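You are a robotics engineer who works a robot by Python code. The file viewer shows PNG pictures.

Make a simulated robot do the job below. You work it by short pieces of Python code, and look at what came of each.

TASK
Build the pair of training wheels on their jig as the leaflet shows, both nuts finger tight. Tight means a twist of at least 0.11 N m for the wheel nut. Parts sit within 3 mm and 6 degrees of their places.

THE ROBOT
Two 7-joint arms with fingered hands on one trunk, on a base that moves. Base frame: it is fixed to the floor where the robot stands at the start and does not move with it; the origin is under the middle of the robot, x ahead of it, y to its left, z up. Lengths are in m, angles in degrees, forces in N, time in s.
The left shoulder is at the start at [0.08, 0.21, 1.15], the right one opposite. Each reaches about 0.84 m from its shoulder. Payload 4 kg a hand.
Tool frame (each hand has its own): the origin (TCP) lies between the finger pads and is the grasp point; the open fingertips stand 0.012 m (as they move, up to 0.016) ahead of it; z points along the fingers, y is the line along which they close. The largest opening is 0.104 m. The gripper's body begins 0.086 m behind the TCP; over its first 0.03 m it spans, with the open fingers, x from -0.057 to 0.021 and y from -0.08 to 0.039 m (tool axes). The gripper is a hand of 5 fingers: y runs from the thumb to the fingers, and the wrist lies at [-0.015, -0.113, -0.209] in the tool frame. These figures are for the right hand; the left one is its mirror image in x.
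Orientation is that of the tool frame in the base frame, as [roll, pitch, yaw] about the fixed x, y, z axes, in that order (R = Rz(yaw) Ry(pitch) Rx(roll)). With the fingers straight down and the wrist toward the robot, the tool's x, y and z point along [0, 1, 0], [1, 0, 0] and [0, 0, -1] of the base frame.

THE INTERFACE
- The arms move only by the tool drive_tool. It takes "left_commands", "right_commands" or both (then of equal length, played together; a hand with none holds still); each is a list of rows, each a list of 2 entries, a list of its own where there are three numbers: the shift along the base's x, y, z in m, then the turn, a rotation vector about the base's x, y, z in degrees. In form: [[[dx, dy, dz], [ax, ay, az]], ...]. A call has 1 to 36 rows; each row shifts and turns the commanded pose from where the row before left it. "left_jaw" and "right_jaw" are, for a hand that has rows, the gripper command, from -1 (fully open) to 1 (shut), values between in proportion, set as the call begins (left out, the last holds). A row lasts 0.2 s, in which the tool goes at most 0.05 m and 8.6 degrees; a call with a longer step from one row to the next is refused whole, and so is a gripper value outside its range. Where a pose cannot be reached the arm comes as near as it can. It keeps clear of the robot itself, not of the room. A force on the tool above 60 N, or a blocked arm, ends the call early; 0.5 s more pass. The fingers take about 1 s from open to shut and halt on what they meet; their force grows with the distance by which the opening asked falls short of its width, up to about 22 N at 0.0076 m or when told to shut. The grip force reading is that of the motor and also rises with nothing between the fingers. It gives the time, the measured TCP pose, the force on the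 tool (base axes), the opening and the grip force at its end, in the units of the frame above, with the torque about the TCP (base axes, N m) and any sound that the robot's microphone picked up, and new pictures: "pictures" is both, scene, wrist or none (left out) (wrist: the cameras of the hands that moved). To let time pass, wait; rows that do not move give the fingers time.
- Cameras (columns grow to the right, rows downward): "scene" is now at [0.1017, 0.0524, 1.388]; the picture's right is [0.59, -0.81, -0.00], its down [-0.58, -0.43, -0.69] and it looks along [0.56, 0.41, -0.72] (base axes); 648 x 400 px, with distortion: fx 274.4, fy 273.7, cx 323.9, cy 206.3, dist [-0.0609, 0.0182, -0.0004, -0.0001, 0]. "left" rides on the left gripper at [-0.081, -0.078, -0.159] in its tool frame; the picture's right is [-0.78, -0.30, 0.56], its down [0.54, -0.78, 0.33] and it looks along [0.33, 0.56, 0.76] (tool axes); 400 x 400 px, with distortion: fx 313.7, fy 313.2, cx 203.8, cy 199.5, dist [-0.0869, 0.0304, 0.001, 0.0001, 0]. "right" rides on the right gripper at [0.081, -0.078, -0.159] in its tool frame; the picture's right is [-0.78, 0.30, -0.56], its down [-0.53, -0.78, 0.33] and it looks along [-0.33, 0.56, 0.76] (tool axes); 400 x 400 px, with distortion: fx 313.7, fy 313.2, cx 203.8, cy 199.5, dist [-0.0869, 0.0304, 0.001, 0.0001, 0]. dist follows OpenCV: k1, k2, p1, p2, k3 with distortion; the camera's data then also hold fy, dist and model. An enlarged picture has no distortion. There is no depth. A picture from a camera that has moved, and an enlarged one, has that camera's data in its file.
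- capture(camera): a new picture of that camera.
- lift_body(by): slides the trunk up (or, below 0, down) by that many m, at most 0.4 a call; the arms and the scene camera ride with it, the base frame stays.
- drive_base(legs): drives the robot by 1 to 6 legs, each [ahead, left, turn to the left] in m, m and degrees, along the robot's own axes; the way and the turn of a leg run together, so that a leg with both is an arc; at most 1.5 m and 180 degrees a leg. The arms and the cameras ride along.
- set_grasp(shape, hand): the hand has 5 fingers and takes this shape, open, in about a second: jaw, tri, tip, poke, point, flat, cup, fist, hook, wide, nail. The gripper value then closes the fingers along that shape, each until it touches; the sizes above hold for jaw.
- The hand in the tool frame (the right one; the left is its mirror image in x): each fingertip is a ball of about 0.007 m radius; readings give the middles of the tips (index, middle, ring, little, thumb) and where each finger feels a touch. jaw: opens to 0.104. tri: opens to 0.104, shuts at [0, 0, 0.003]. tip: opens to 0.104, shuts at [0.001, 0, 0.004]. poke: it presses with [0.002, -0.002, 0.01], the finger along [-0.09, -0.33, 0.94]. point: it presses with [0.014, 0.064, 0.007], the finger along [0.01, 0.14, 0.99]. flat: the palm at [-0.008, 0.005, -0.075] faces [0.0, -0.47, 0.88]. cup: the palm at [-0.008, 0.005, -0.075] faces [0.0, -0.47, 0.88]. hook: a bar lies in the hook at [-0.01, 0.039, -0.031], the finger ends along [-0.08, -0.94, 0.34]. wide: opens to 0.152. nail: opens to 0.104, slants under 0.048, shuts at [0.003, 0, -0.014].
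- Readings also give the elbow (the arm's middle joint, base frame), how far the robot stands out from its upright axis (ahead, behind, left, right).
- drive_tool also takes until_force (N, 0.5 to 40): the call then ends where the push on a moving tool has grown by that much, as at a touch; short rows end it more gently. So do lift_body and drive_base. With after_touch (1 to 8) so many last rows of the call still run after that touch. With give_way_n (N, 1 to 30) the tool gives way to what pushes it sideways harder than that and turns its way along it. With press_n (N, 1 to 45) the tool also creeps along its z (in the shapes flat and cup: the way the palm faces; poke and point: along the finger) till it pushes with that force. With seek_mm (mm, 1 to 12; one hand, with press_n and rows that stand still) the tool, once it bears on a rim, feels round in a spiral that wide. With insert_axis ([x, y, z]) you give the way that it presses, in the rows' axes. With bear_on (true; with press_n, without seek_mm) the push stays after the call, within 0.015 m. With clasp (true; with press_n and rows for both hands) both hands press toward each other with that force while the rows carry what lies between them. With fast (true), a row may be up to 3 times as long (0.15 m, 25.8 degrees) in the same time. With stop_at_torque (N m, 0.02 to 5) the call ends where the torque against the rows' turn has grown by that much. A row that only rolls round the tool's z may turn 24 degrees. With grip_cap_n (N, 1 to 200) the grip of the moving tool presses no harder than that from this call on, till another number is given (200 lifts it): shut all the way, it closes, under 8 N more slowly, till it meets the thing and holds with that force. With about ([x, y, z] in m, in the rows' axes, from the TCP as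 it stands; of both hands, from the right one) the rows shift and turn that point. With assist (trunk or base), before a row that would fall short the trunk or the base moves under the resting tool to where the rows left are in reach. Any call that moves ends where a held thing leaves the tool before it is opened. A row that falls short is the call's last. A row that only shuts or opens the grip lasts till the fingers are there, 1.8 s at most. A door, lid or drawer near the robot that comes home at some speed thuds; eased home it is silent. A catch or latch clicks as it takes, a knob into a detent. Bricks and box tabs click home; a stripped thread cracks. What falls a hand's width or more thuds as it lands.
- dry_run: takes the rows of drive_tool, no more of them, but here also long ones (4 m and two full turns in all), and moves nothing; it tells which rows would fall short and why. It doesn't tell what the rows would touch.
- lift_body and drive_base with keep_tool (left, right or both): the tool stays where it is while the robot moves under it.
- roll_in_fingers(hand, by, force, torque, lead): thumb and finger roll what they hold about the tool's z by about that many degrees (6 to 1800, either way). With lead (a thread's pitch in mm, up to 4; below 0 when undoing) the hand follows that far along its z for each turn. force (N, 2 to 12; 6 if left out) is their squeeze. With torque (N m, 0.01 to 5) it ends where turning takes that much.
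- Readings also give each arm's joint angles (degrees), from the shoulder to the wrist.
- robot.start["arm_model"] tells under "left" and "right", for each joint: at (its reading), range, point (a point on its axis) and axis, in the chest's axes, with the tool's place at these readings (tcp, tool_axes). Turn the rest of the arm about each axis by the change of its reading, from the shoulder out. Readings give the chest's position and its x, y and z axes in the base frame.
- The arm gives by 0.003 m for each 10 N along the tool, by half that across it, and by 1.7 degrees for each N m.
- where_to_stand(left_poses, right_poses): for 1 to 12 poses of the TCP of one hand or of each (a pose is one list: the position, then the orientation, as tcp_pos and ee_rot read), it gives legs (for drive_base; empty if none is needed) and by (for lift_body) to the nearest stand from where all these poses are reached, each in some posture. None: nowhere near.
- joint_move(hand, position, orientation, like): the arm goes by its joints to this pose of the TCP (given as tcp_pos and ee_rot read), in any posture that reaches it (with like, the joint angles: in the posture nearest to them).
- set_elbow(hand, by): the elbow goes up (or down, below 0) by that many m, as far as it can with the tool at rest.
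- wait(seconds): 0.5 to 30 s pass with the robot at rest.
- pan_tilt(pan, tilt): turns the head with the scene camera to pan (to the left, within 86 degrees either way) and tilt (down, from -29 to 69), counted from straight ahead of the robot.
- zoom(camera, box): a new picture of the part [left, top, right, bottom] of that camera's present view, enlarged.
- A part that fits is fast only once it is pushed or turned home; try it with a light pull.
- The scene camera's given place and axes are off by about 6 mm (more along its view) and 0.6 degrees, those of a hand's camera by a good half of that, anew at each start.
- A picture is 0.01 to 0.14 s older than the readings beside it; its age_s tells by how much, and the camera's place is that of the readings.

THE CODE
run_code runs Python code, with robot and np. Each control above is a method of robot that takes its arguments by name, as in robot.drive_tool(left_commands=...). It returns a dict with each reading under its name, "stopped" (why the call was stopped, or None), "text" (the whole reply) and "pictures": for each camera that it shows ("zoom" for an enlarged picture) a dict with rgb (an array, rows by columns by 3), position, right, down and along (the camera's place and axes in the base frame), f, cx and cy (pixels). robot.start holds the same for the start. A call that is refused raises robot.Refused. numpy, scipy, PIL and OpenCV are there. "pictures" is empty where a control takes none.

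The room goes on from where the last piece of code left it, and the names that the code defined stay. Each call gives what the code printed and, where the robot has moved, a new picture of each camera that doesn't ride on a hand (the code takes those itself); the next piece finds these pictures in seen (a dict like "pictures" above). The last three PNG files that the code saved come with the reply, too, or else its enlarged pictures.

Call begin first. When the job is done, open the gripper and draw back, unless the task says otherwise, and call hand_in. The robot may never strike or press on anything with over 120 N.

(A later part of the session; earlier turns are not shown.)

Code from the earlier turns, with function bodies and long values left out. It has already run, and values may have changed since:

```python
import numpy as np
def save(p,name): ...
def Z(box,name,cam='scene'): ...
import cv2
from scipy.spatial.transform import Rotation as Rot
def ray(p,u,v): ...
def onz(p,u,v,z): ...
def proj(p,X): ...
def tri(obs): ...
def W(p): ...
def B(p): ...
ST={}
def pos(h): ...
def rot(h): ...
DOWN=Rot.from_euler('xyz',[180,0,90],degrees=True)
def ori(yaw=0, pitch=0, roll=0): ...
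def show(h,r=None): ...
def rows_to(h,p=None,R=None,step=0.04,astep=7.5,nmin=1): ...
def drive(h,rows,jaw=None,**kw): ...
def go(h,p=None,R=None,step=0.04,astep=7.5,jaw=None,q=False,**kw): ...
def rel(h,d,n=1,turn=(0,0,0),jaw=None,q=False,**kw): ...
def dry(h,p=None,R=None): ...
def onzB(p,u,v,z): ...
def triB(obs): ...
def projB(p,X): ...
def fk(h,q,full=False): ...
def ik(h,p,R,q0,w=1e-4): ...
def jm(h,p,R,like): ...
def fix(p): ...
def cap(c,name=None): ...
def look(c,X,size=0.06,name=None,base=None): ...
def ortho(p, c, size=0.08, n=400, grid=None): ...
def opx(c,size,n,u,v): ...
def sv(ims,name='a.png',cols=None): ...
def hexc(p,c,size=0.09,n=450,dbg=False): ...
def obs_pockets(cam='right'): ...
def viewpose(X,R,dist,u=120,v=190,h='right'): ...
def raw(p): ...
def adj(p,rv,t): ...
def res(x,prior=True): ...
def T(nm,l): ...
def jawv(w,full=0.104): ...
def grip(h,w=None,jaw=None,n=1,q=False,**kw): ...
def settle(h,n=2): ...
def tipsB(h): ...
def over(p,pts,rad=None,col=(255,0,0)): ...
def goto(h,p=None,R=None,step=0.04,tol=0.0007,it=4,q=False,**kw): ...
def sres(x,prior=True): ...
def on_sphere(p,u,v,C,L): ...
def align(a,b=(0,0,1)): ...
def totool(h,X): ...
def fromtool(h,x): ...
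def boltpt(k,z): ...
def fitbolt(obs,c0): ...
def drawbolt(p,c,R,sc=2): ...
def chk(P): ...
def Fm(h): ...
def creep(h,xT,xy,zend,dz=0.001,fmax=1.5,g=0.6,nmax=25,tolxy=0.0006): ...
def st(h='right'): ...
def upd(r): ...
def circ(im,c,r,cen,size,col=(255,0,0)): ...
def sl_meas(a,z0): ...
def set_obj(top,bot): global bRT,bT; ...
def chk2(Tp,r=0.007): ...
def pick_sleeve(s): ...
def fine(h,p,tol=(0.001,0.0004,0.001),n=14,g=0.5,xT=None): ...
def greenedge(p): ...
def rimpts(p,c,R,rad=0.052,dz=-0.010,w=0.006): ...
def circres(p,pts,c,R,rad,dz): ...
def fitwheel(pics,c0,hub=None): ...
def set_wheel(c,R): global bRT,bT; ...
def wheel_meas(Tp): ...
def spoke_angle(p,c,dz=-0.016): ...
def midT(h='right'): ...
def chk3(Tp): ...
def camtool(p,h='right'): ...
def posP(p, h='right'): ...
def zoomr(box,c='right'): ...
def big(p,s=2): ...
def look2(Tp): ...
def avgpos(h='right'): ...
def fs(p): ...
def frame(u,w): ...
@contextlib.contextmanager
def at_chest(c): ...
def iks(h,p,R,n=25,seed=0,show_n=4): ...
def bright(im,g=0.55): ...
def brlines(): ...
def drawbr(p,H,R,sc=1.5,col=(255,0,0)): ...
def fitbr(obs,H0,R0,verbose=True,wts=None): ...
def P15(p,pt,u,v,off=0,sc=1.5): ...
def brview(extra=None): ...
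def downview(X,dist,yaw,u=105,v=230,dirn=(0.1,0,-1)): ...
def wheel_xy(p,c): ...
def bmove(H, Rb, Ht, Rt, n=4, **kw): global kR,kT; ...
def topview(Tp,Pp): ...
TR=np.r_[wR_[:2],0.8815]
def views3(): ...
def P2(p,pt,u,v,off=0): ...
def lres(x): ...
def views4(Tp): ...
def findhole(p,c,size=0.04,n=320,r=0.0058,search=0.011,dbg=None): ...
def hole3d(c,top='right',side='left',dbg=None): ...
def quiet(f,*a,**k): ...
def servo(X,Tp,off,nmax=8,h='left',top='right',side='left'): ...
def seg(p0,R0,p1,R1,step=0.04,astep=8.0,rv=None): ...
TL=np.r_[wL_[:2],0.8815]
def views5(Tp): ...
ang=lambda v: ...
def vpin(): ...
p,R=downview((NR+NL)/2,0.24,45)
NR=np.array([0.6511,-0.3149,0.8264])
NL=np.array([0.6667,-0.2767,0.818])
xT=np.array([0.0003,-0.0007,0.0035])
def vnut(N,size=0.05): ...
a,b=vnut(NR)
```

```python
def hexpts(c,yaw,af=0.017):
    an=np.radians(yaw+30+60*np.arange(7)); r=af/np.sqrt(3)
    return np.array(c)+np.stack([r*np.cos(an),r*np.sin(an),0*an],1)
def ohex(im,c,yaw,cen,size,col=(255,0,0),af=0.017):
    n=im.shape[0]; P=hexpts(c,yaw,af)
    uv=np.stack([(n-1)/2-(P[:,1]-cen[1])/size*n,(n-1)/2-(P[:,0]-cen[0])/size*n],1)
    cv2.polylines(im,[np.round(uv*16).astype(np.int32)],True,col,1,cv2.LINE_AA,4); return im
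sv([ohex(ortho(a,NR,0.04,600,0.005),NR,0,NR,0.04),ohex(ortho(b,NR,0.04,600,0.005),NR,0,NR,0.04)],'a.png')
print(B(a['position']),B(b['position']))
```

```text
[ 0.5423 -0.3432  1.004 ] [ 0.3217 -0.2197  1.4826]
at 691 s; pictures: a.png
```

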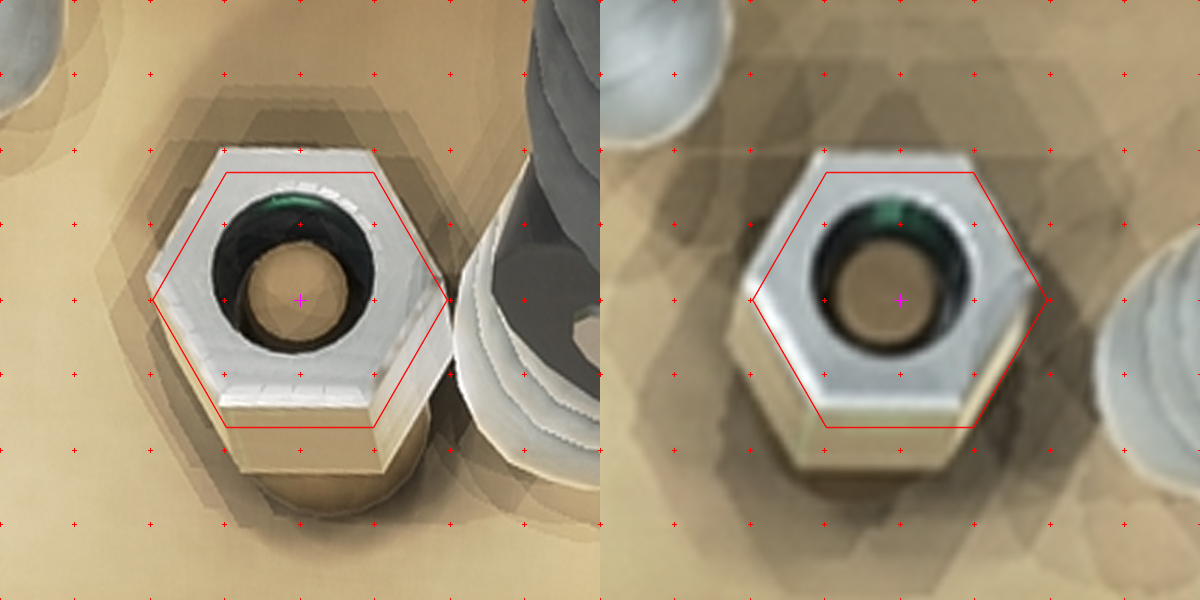

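```python
NR=np.array([0.6522,-0.3146,0.827])
rel('right',[0.0013,0.0006,-0.0138],7,until_force=3); settle('right')
a,b=vnut(NR)
sv([ohex(ortho(a,NR,0.05,600,0.005),NR,0,NR,0.05),ohex(ortho(b,NR,0.05,600,0.005),NR,0,NR,0.05)],'b.png')
```

```text
right t 693.1 pos [ 0.6531 -0.3128  0.8263] rpy [ 0.   0.2 60. ] F [-0.3 -0.9  0.8] M [-0.    0.04 -0.01] open 0.0286 gf 0.0 stop None
    ["right joints allow a turn about the tool's z of: [130.0, -160.0]"]
tips [ 0.6636 -0.2941  0.822 ] [ 0.6416 -0.3326  0.823 ] mid [ 0.6526 -0.3134  0.8225] posP [ 0.6512 -0.3129  0.828 ] pos [ 0.6531 -0.3128  0.8264]
at 694 s; pictures: scene, a.png, b.png
```

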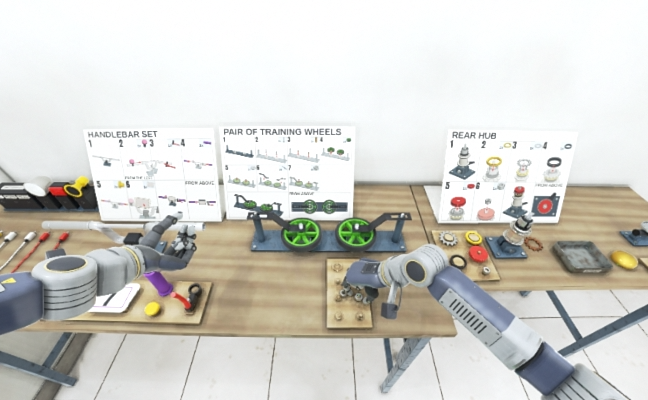

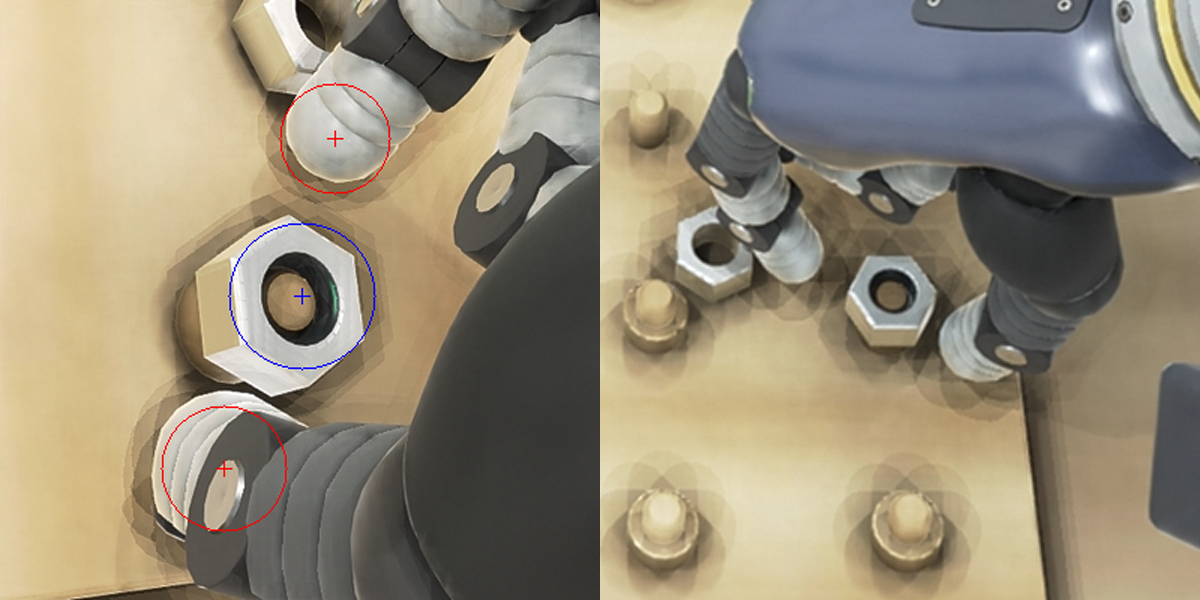

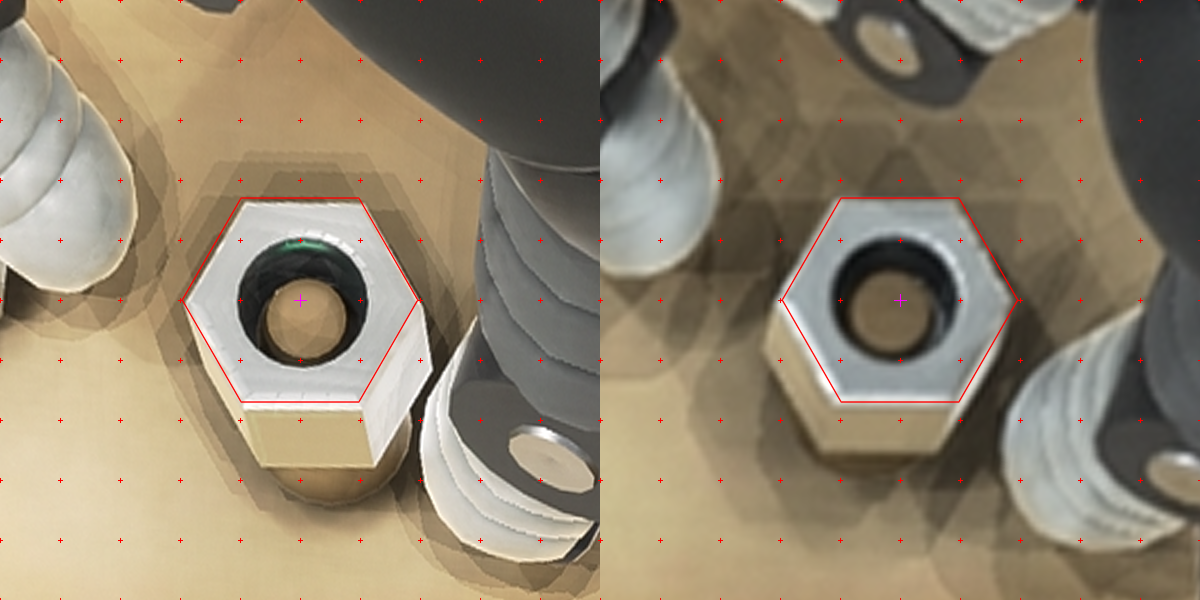

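```python
rel('right',[0.0002,-0.001,0],1); settle('right')
grip('right',jaw=1,n=3,grip_cap_n=6); settle('right')
a,b=vnut(NR)
sv([ohex(ortho(a,NR,0.05,600,0.005),NR,0,NR,0.05),ohex(ortho(b,NR,0.05,600,0.005),NR,0,NR,0.05)],'b.png'); print(Fm('right'))
```

```text
right t 694.3 pos [ 0.6519 -0.314   0.8277] rpy [-0.1  0.2 59.9] F [ 0.3 -0.8 -0.3] M [ 0.    0.01 -0.03] open 0.0286 gf 0.1 stop None
    ["right joints allow a turn about the tool's z of: [130.0, -160.0]"]
right t 696.7 pos [ 0.6517 -0.3142  0.8278] rpy [-0.1  0.2 60. ] F [-0.4 -0.9  0. ] M [-0.02 -0.01  0.05] open 0.0137 gf 5.6 stop None
    ['left_mean force: [-0.16, 0.13, -0.1]', 'right_mean force: [0.07, -0.54, -0.13]', 'right_touch: [[-0.0006, 0.0093, 0.0041], -, -, -, [-0.0007, -0.0079, 0.0031]]', "right joints allow a turn about the tool's z of: [130.0, -160.0]"]
   tips [[0.0014, 0.0142, 0.0037], [-0.0094, -0.0031, -0.0542], [-0.0255, -0.0065, -0.0622], [-0.0358, -0.007, -0.0683], [-0.0011, -0.0136, 0.0024]]
tips [ 0.6582 -0.3025  0.8237] [ 0.6459 -0.3266  0.8254] mid [ 0.6521 -0.3145  0.8246] posP [ 0.652  -0.316   0.8281] pos [ 0.6517 -0.3142  0.8278]
[ 0.0085 -1.0778  0.29  ]
at 697 s; pictures: scene, a.png, b.png
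```

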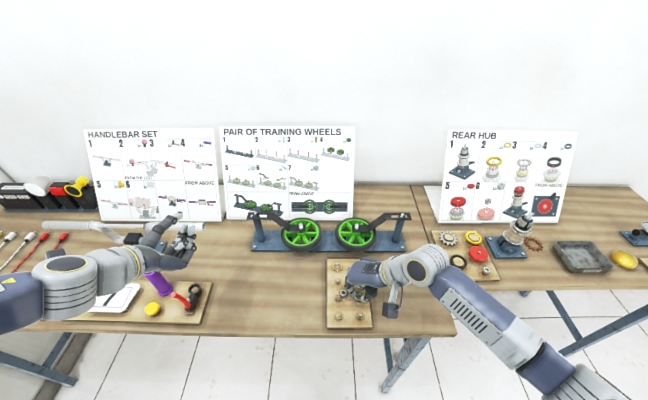

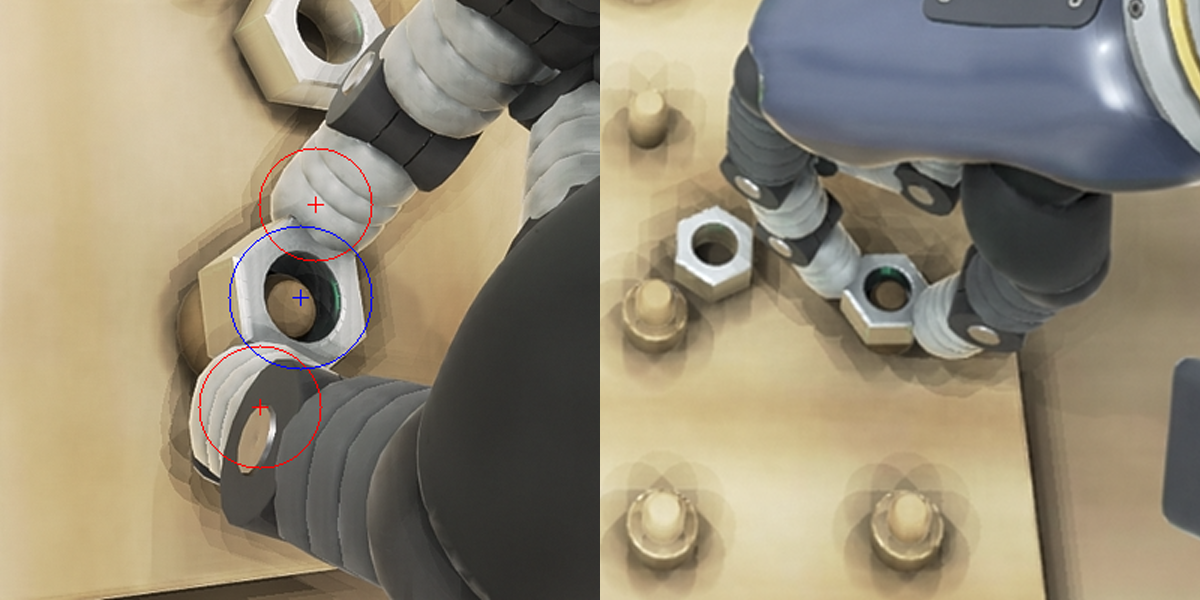

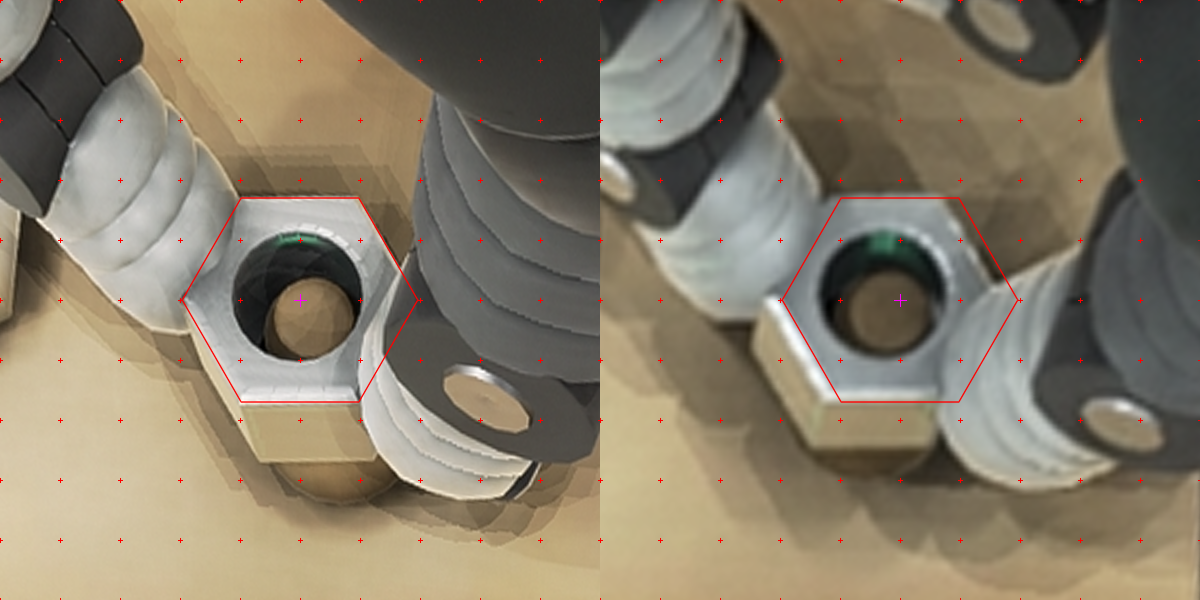

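```python
NB=[165,215,232,282]
ref=zoomr(NB); 
def camT(p,h='right'):
    # camera pose in tool frame (fixed), from calibrated picture
    Rt=rot(h); P=posP(p,h)
    return Rt.inv().apply(B(p['position'])-P), Rt.inv().apply(np.array([B(p['right']),B(p['down']),B(p['along'])]))
print(camT(ref), ref['f'],ref['cx'],ref['cy'],ref['rgb'].shape)
rel('right',[0,0,0.016],8,until_force=3); settle('right')
n1=zoomr(NB)
rel('right',[0,0,0.03],3); settle('right')
n2=zoomr(NB)
sv([big(ref,1.5),big(n1,1.5),big(n2,1.5)],'a.png',3); print(ST['right_fingertips'])
```

```text
(array([ 0.0807, -0.0797, -0.1623]), array([[-0.7754,  0.2946, -0.5584],
       [-0.5337, -0.7784,  0.3304],
       [-0.3374,  0.5542,  0.7609]])) 1856.3 231.8 -92.2 (400, 400, 3)
right t 699.2 pos [ 0.6535 -0.3153  0.8427] rpy [-0.1  0.1 59.8] F [0.2 1.3 0.1] M [ 0.03 -0.04 -0.02] open 0.0136 gf 6.0 stop None
    ['right_touch: [[-0.0002, 0.0099, 0.004], -, -, -, [0.0005, -0.0078, 0.002]]', "right joints allow a turn about the tool's z of: [120.0, -160.0]"]
right t 700.6 pos [ 0.6518 -0.3145  0.8729] rpy [ 0.   0.2 59.9] F [-0.   0.2 -0.5] M [-0.01  0.04 -0.03] open 0.0136 gf 6.2 stop None
    ['right_touch: [[0.0, 0.0091, 0.0037], -, -, -, [0.0004, -0.0079, 0.0031]]', "right joints allow a turn about the tool's z of: [110.0, -170.0]"]
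[[0.0002, 0.0134, 0.0041], [-0.0079, -0.002, -0.0589], [-0.0248, -0.0042, -0.066], [-0.0365, -0.0046, -0.0709], [-0.0011, -0.0136, 0.0024]]
at 701 s; pictures: scene, a.png
```

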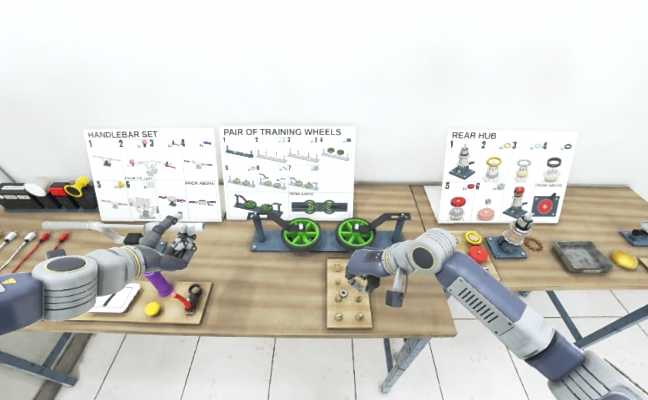

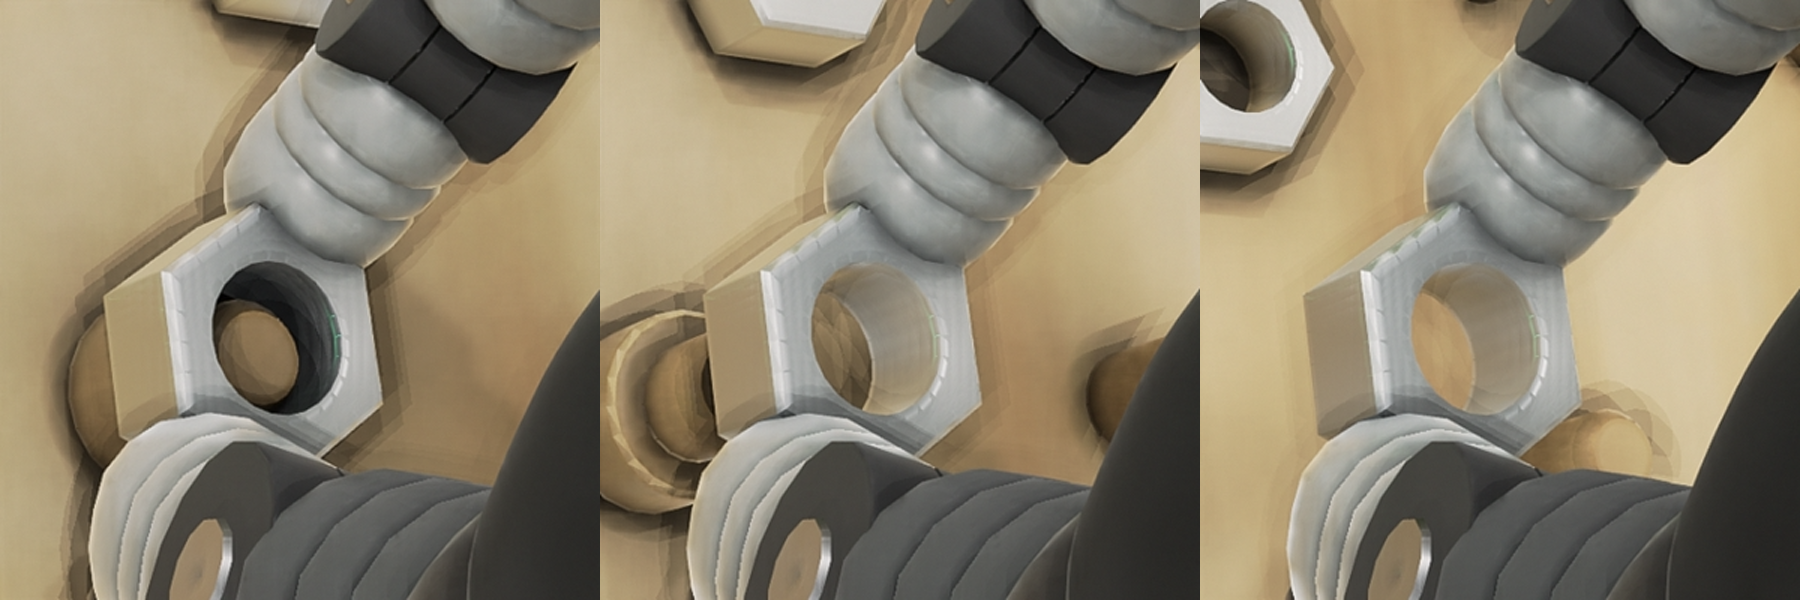

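```python
from scipy.optimize import least_squares
CP,CA=camT(ref)
def projT(p,X):
    cp,ca=camT(p); d=(np.atleast_2d(X)-cp)@ca.T
    return np.stack([p['f']*d[:,0]/d[:,2]+p['cx'],p['f']*d[:,1]/d[:,2]+p['cy']],1)
def nutT(x,af=0.017,th=0.008):
    # x: top centre (tool), rotvec deg ; vertices k at angle 60k from tool x
    an=np.radians(60*np.arange(6)); r=af/np.sqrt(3)
    top=np.stack([r*np.cos(an),r*np.sin(an),0*an],1); bot=top+[0,0,th]
    Rn=Rot.from_rotvec(x[3:6],degrees=True)
    return x[:3]+Rn.apply(top), x[:3]+Rn.apply(bot)
def drawnut(p,x,s=2,th=0.008):
    im=big(p,s).copy(); T,Bo=nutT(x,th=th)
    f=lambda X: np.round(((projT(p,X)+0.5)*s-0.5)*16).astype(np.int32)
    cv2.polylines(im,[f(T)],True,(255,0,0),1,cv2.LINE_AA,4); cv2.polylines(im,[f(Bo)],True,(0,0,255),1,cv2.LINE_AA,4)
    an=np.linspace(0,2*np.pi,40); Rn=Rot.from_rotvec(x[3:6],degrees=True)
    for z,c in ((0,(255,0,0)),(th,(0,0,255))):
        cv2.polylines(im,[f(x[:3]+Rn.apply(np.stack([0.0053*np.cos(an),0.0053*np.sin(an),z+0*an],1)))],True,c,1,cv2.LINE_AA,4)
    return im
x0=np.array([-0.0002,0.0007,0.0008,0,0,0.])
T,Bo=nutT(x0); print(np.round(projT(n2,T)*1.5),np.round(projT(n2,Bo)*1.5))
sv([drawnut(n2,x0)],'a.png')
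go('right',[0.70,-0.32,0.93],ori(60)); go('right',[TR[0],TR[1],0.915],ori(60),step=0.03); settle('right'); print(TR,TL)
```

```text
[[176. 282.]
 [270. 213.]
 [376. 279.]
 [395. 415.]
 [305. 490.]
 [192. 425.]] [[119. 306.]
 [212. 238.]
 [316. 302.]
 [333. 434.]
 [244. 508.]
 [134. 445.]]
right t 702.5 pos [ 0.7009 -0.3185  0.9314] rpy [ 0.2 -0.2 59.9] F [-0.4  0.3  0.6] M [-0.02  0.01  0.01] open 0.0136 gf 6.5 stop None
    ['right_touch: [[-0.0002, 0.0089, 0.0035], -, -, -, [-0.0005, -0.0081, 0.0032]]', "right joints allow a turn about the tool's z of: [180.0, -150.0]"]
right t 704.1 pos [ 0.8508 -0.3227  0.9118] rpy [ 0.1 -0.2 60. ] F [-1.1  0.4 -0.7] M [0.01 0.   0.  ] open 0.0136 gf 6.0 stop None
    ['right_touch: [[0.0, 0.0089, 0.004], -, -, -, [0.0002, -0.0078, 0.0022]]', "right joints allow a turn about the tool's z of: [140.0, -30.0]"]
[ 0.8492 -0.3226  0.8815] [ 0.8483 -0.159   0.8815]
at 705 s; pictures: scene, a.png
```

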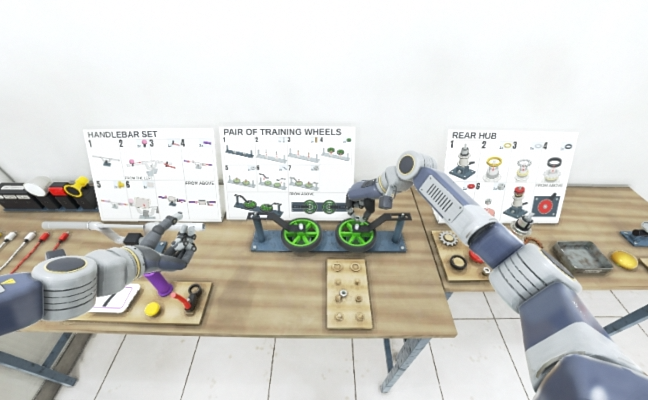

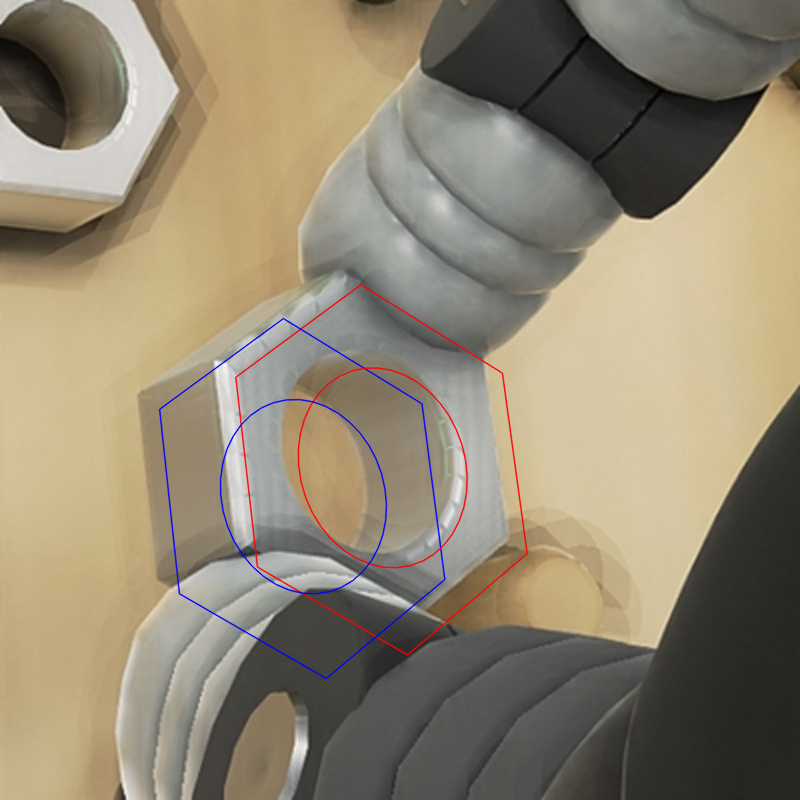

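```python
def fitnut(p,obsT,obsB,s,x0,free=(0,1)):
    def res(v):
        x=x0.copy(); x[list(free)]=v; T,Bo=nutT(x)
        r=[((projT(p,T[k])[0]+0.5)*s-0.5-np.array(u)) for k,u in obsT.items()]+[((projT(p,Bo[k])[0]+0.5)*s-0.5-np.array(u)) for k,u in obsB.items()]
        return np.ravel(r)
    o=least_squares(res,x0[list(free)],x_scale=[0.001 if i<3 else 1 for i in free]); x=x0.copy(); x[list(free)]=o.x; print(np.round(o.fun,1)); return x
xn=fitnut(n2,{0:(216,361),1:(344,270),2:(484,354),3:(506,537),5:(238,552)},{0:(139,392),5:(159,582)},2,x0,free=(0,1,3,4,5)); print(xn)
go('right',[TR[0],TR[1],0.8955],ori(60),step=0.006); settle('right')
def v3(Tp,box=NB,hexyaw=None):
    a=zoomr(box); b=look('scene',Tp+[0,0,0.006],0.04); c=look('left',Tp+[0,0,0.006],0.04)
    Nt=fromtool('right',xn[:3]); print('pos',pos('right'),'posP',posP(a),'nut top',Nt,'F',np.round(Fm('right'),1))
    s=[]
    for q in (a,b,c):
        im=ortho(q,Tp+[0.006,0,0],0.05,600,0.005); s.append(circ(bright(im),Tp,0.0049,Tp+[0.006,0,0],0.05))
    sv(s,'a.png',3); sv([drawnut(a,xn,1.5),big(b,3)[300:900,672:1272],big(c,3)[300:900,300:900]],'b.png',3)
    return a,b,c
a,b,c=v3(TR)
```

```text
[ 0.4  1.  -2.3 -1.9 -0.7  2.2  2.   0.6  0.3  0.9  0.1  1.   0.2 -3.6]
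[ 0.0009 -0.0006  0.0008  0.0865  0.679  -0.4418]
right t 706.0 pos [ 0.8489 -0.3236  0.8967] rpy [-0.3  0.3 60.2] F [-0.3 -0.1 -0.9] M [-0.    0.01  0.01] open 0.0136 gf 5.7 stop None
    ['right_touch: [[-0.0004, 0.0096, 0.0038], -, -, -, [0.0001, -0.0083, 0.0026]]', "right joints allow a turn about the tool's z of: [140.0, -30.0]"]
pos [ 0.8484 -0.3236  0.8972] posP [ 0.8488 -0.3235  0.8972] nut top [ 0.8473 -0.3236  0.8964] F [-0.3 -0.1 -0.1]
at 707 s; pictures: scene, a.png, b.png
```

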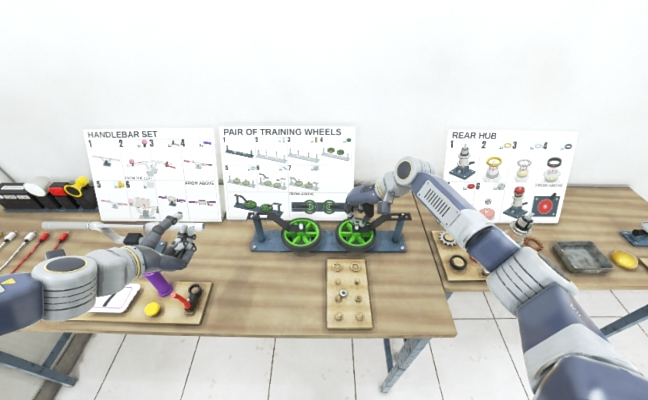

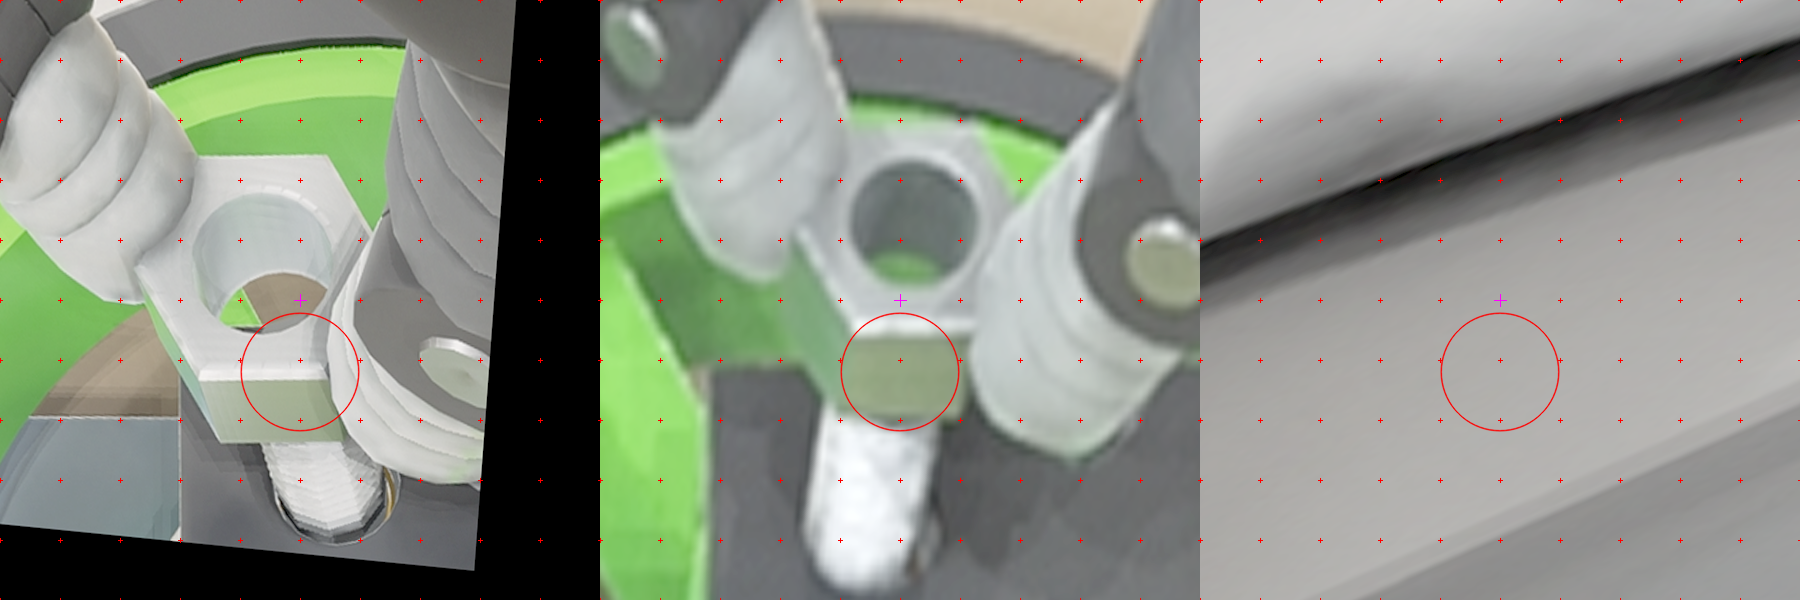

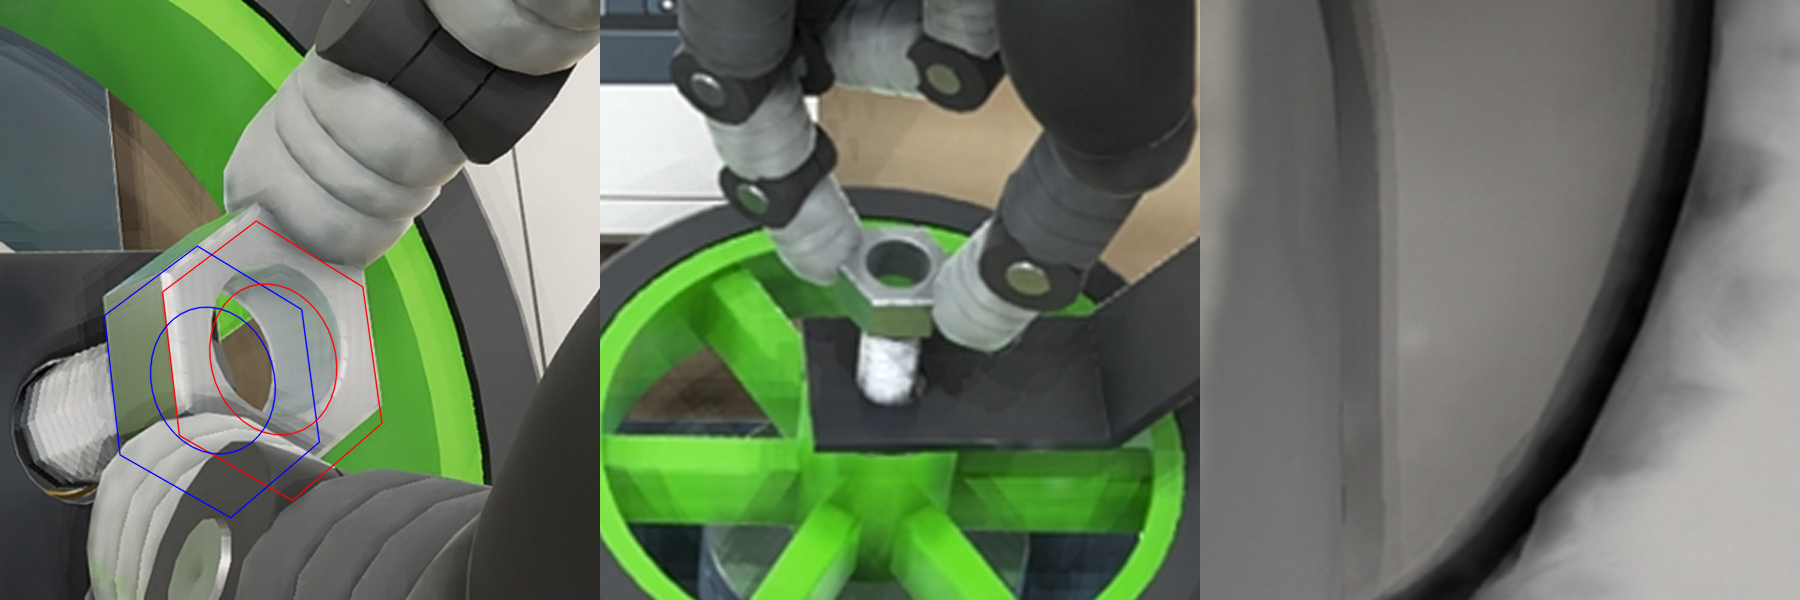

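```python
def projT(p,X):
    d=(np.atleast_2d(X)-CP)@CA.T
    return np.stack([p['f']*d[:,0]/d[:,2]+p['cx'],p['f']*d[:,1]/d[:,2]+p['cy']],1)
print(CP,CA,camT(a))
xn=fitnut(n2,{0:(216,361),1:(344,270),2:(484,354),3:(506,537),5:(238,552)},{0:(139,392),5:(159,582)},2,x0,free=(0,1,3,4,5)); print(xn)
c=cap('left'); print(B(c['position']),projB(c,TR),projB(c,TL)); sv([big(over(c,[TR,TL]),1.5),drawnut(a,xn,1.5)],'a.png')
```

```text
[ 0.0807 -0.0797 -0.1623] [[-0.7754  0.2946 -0.5584]
 [-0.5337 -0.7784  0.3304]
 [-0.3374  0.5542  0.7609]] (array([ 0.0807, -0.0797, -0.1623]), array([[-0.7776,  0.295 , -0.5553],
       [-0.5321, -0.7793,  0.331 ],
       [-0.3352,  0.5528,  0.7629]]))
[ 0.4  1.4 -2.5 -1.3 -1.2  2.4  1.4  0.1  0.1  0.5  0.8  1.1  0.7 -4.2]
[ 0.0008  0.0012  0.0008 -0.5573  0.5278 -0.5258]
[0.5781 0.2003 1.1114] [[107.564  272.9684]] [[150.9884 230.4449]]
at 707 s; pictures: a.png
```

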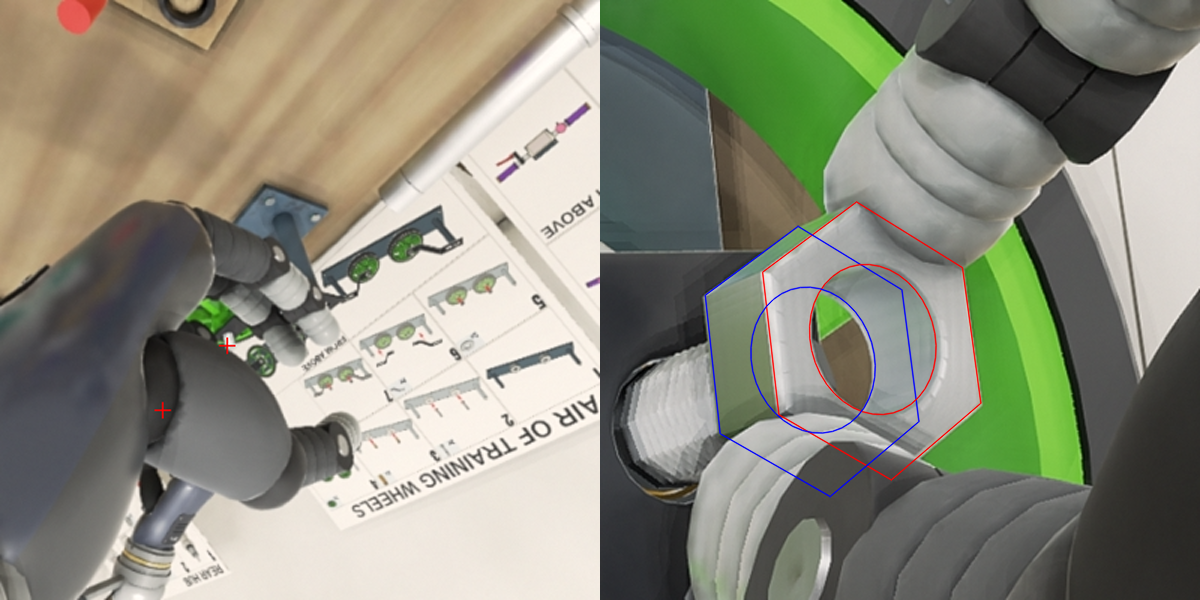

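```python
Rl=Rot.from_euler('z',-30,degrees=True)*rot('left')
pl=np.array([0.72,0.05,1.035])
d=dry('left',pl,Rl)
if 'every row is in reach' in d['text']:
    go('left',pl,Rl); settle('left')
print(ST['left_joint angles'],B(ST['left_elbow']))
c=cap('left'); print(B(c['position']),projB(c,TR),projB(c,TL)); 
c2=look('left',TR+[0,0,0.006],0.04)
sv([big(over(c,[TR,TL]),1.5),big(c2,1.5)],'a.png')
```

```text
every row is in reach
left fingertips at the last pose, as now bent (base frame): [[0.634, 0.359, 1.017], [0.627, 0.342, 1.017], [0.567, 0.349, 1.042], [0.556, 0.34, 1.044], [0.629, 0.354, 1.059]]
left t 708.0 pos [0.7189 0.0495 1.0365] rpy [131.1  85.7 -95.1] F [ 0.5 -0.2  0.3] M [-0.03  0.    0.04] open 0.0303 gf 0.0 stop None
    ['right_touch: [[-0.0003, 0.0091, 0.0038], -, -, -, [0.0002, -0.0078, 0.0041]]', "left joints allow a turn about the tool's z of: [80.0, -360.0]"]
[77.8, 101.6, -122.4, 98.5, -2.8, 28.0, -94.4] [0.3252 0.2779 1.3107]
[0.6675 0.2208 1.1037] [[216.6651 245.1148]] [[236.7082 198.6904]]
at 709 s; pictures: scene, a.png
```

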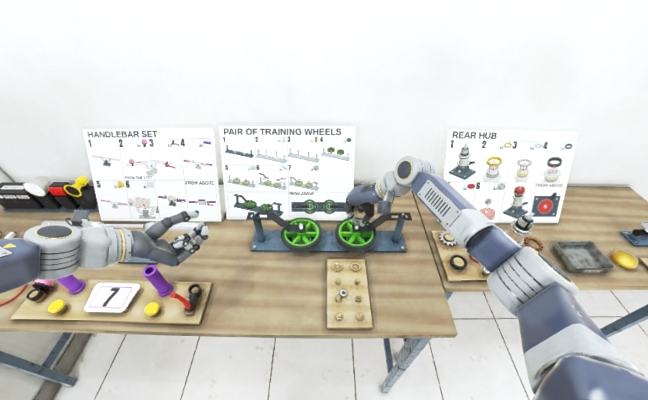

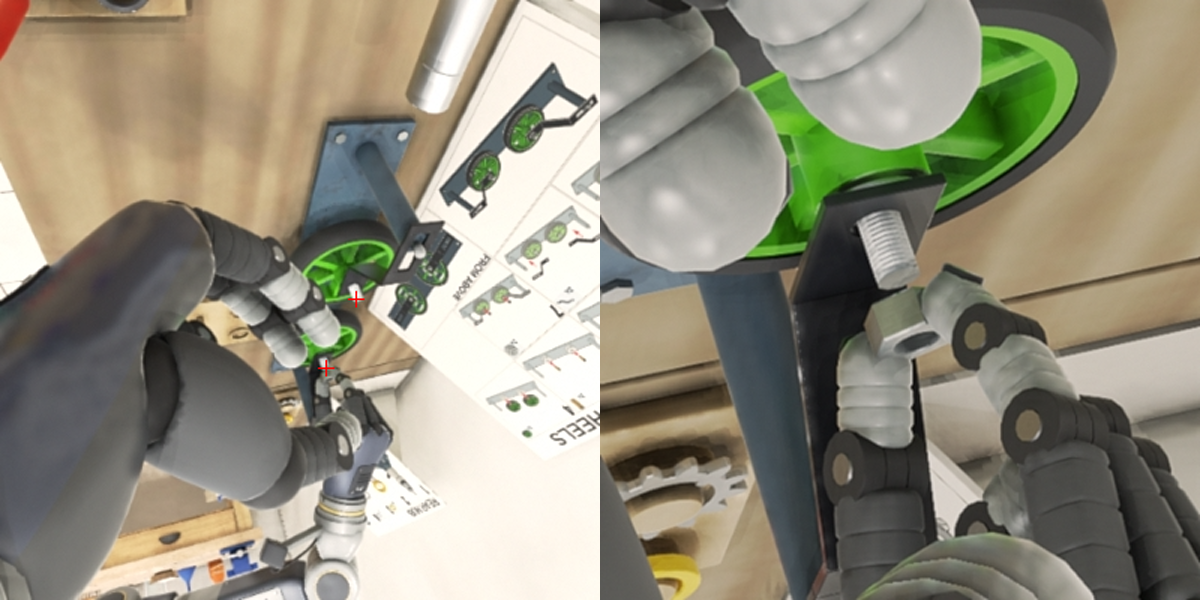

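```python
def side(p,c,size=0.04,n=600,grid=0.005):
    d=np.array(c)-B(p['position']); d[2]=0; d/=np.linalg.norm(d); r=np.array([d[1],-d[0],0])
    s=(np.arange(n)-(n-1)/2)*size/n; uu,vv=np.meshgrid(s,s)
    X=np.array(c)+uu.ravel()[:,None]*r-vv.ravel()[:,None]*np.array([0,0,1.])
    uv=projB(p,X).reshape(n,n,2).astype(np.float32)
    im=cv2.remap(np.asarray(p['rgb']).astype(np.uint8),uv[...,0],uv[...,1],cv2.INTER_CUBIC).copy()
    K=int(size/2/grid)
    for k in range(-K,K+1):
        for j in range(-K,K+1):
            cv2.drawMarker(im,(int(round((n-1)/2+k*grid/size*n)),int(round((n-1)/2+j*grid/size*n))),(255,0,0) if (k or j) else (255,0,255),cv2.MARKER_CROSS,4 if (k or j) else 12,1)
    cv2.putText(im,'right=(%.2f,%.2f)'%(r[0],r[1]),(5,20),0,0.6,(255,255,0),2)
    return im
OL=np.array([-0.001,0,-0.003])
def v3(Tp,box=NB,size=0.04):
    a=zoomr(box); b=look('scene',Tp+[0,0,0.003],0.04); c=look('left',Tp+OL,0.04)
    print('pos',pos('right'),'posP',posP(a),'nut top',fromtool('right',xn[:3]),'F',np.round(Fm('right'),1))
    sv([side(a,Tp,size),side(b,Tp,size),side(c,Tp+OL,size)],'a.png',3); sv([drawnut(a,xn,1.5),big(b,3)[300:900,672:1272],big(c,1.5)[::-1,::-1]],'b.png',3)
    return a,b,c
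a,b,c=v3(TR)
```

```text
pos [ 0.8479 -0.3233  0.8968] posP [ 0.8482 -0.3235  0.8979] nut top [ 0.8478 -0.3219  0.896 ] F [ 0.2 -0.1  0.1]
at 709 s; pictures: a.png, b.png
```

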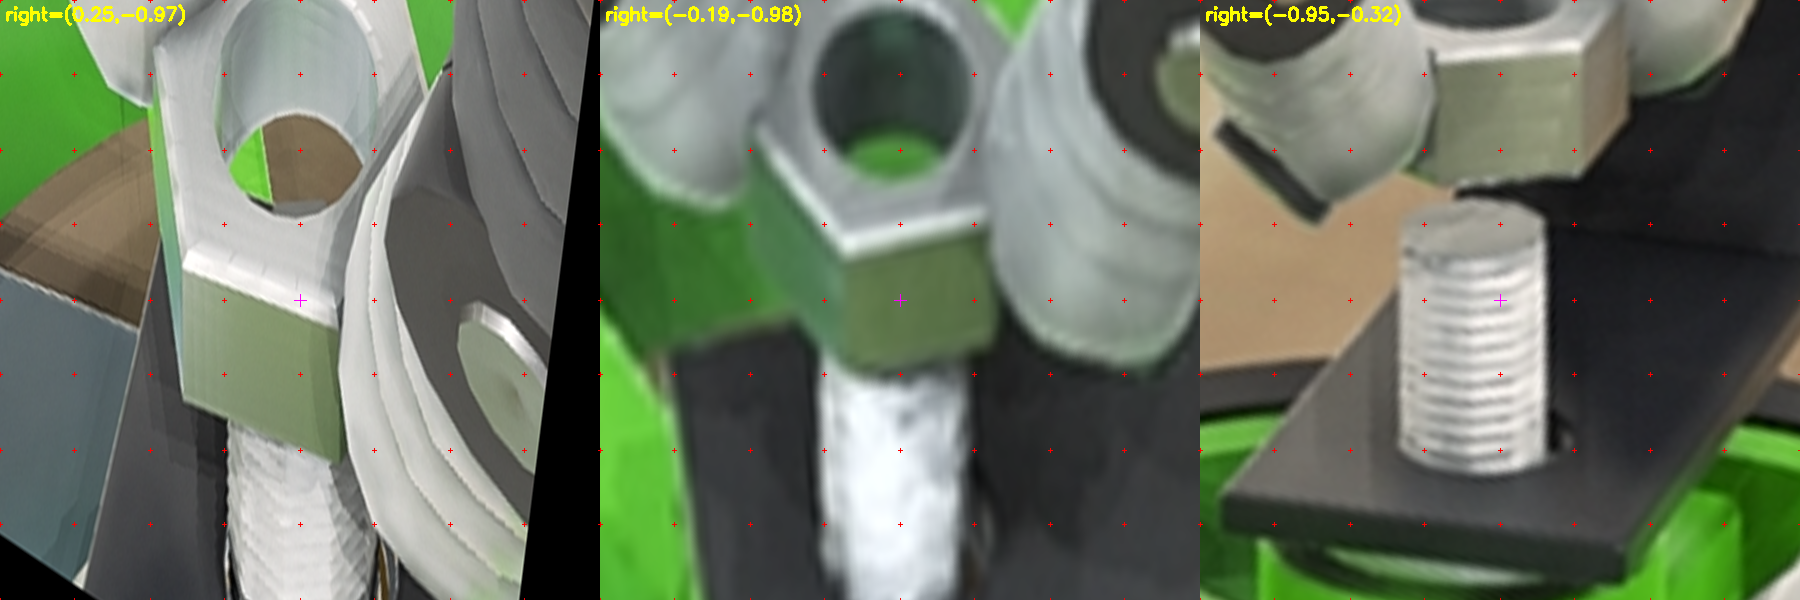

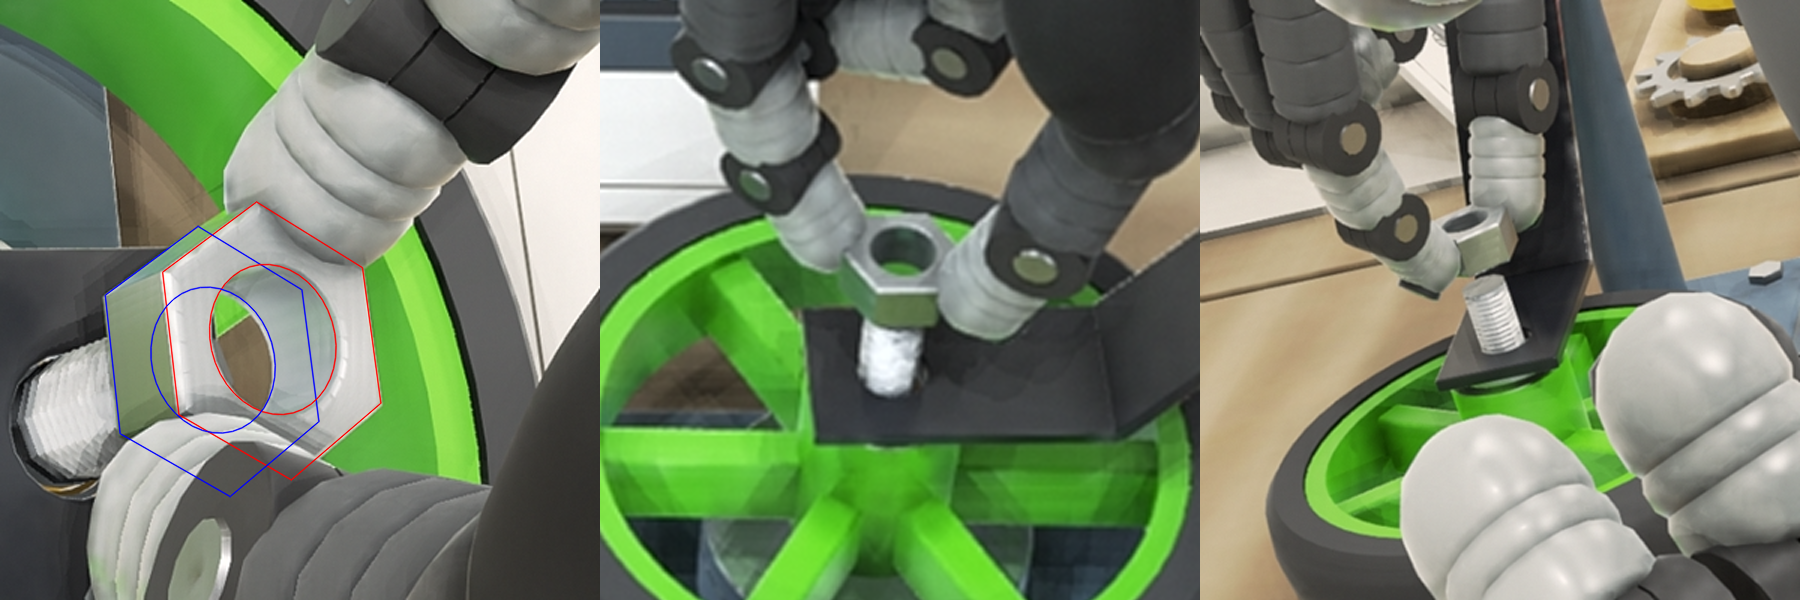

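```python
OL=np.array([0.001,0,0.002])
rel('right',[0.0008,-0.0002,-0.005],4,until_force=2); settle('right'); a,b,c=v3(TR)
```

```text
right t 709.7 pos [ 0.8488 -0.3235  0.8935] rpy [-0.3  0.3 60.2] F [ 0.7  0.3 -0.1] M [-0.02  0.02 -0.04] open 0.0136 gf 5.7 stop None
    ['right_touch: [[0.0, 0.0091, 0.0035], -, -, -, [0.0001, -0.0081, 0.0029]]', "right joints allow a turn about the tool's z of: [140.0, -30.0]"]
pos [ 0.8487 -0.3234  0.8935] posP [ 0.8493 -0.3239  0.8943] nut top [ 0.8487 -0.322   0.8927] F [ 0.3 -0.2 -0.3]
at 710 s; pictures: scene, a.png, b.png
```

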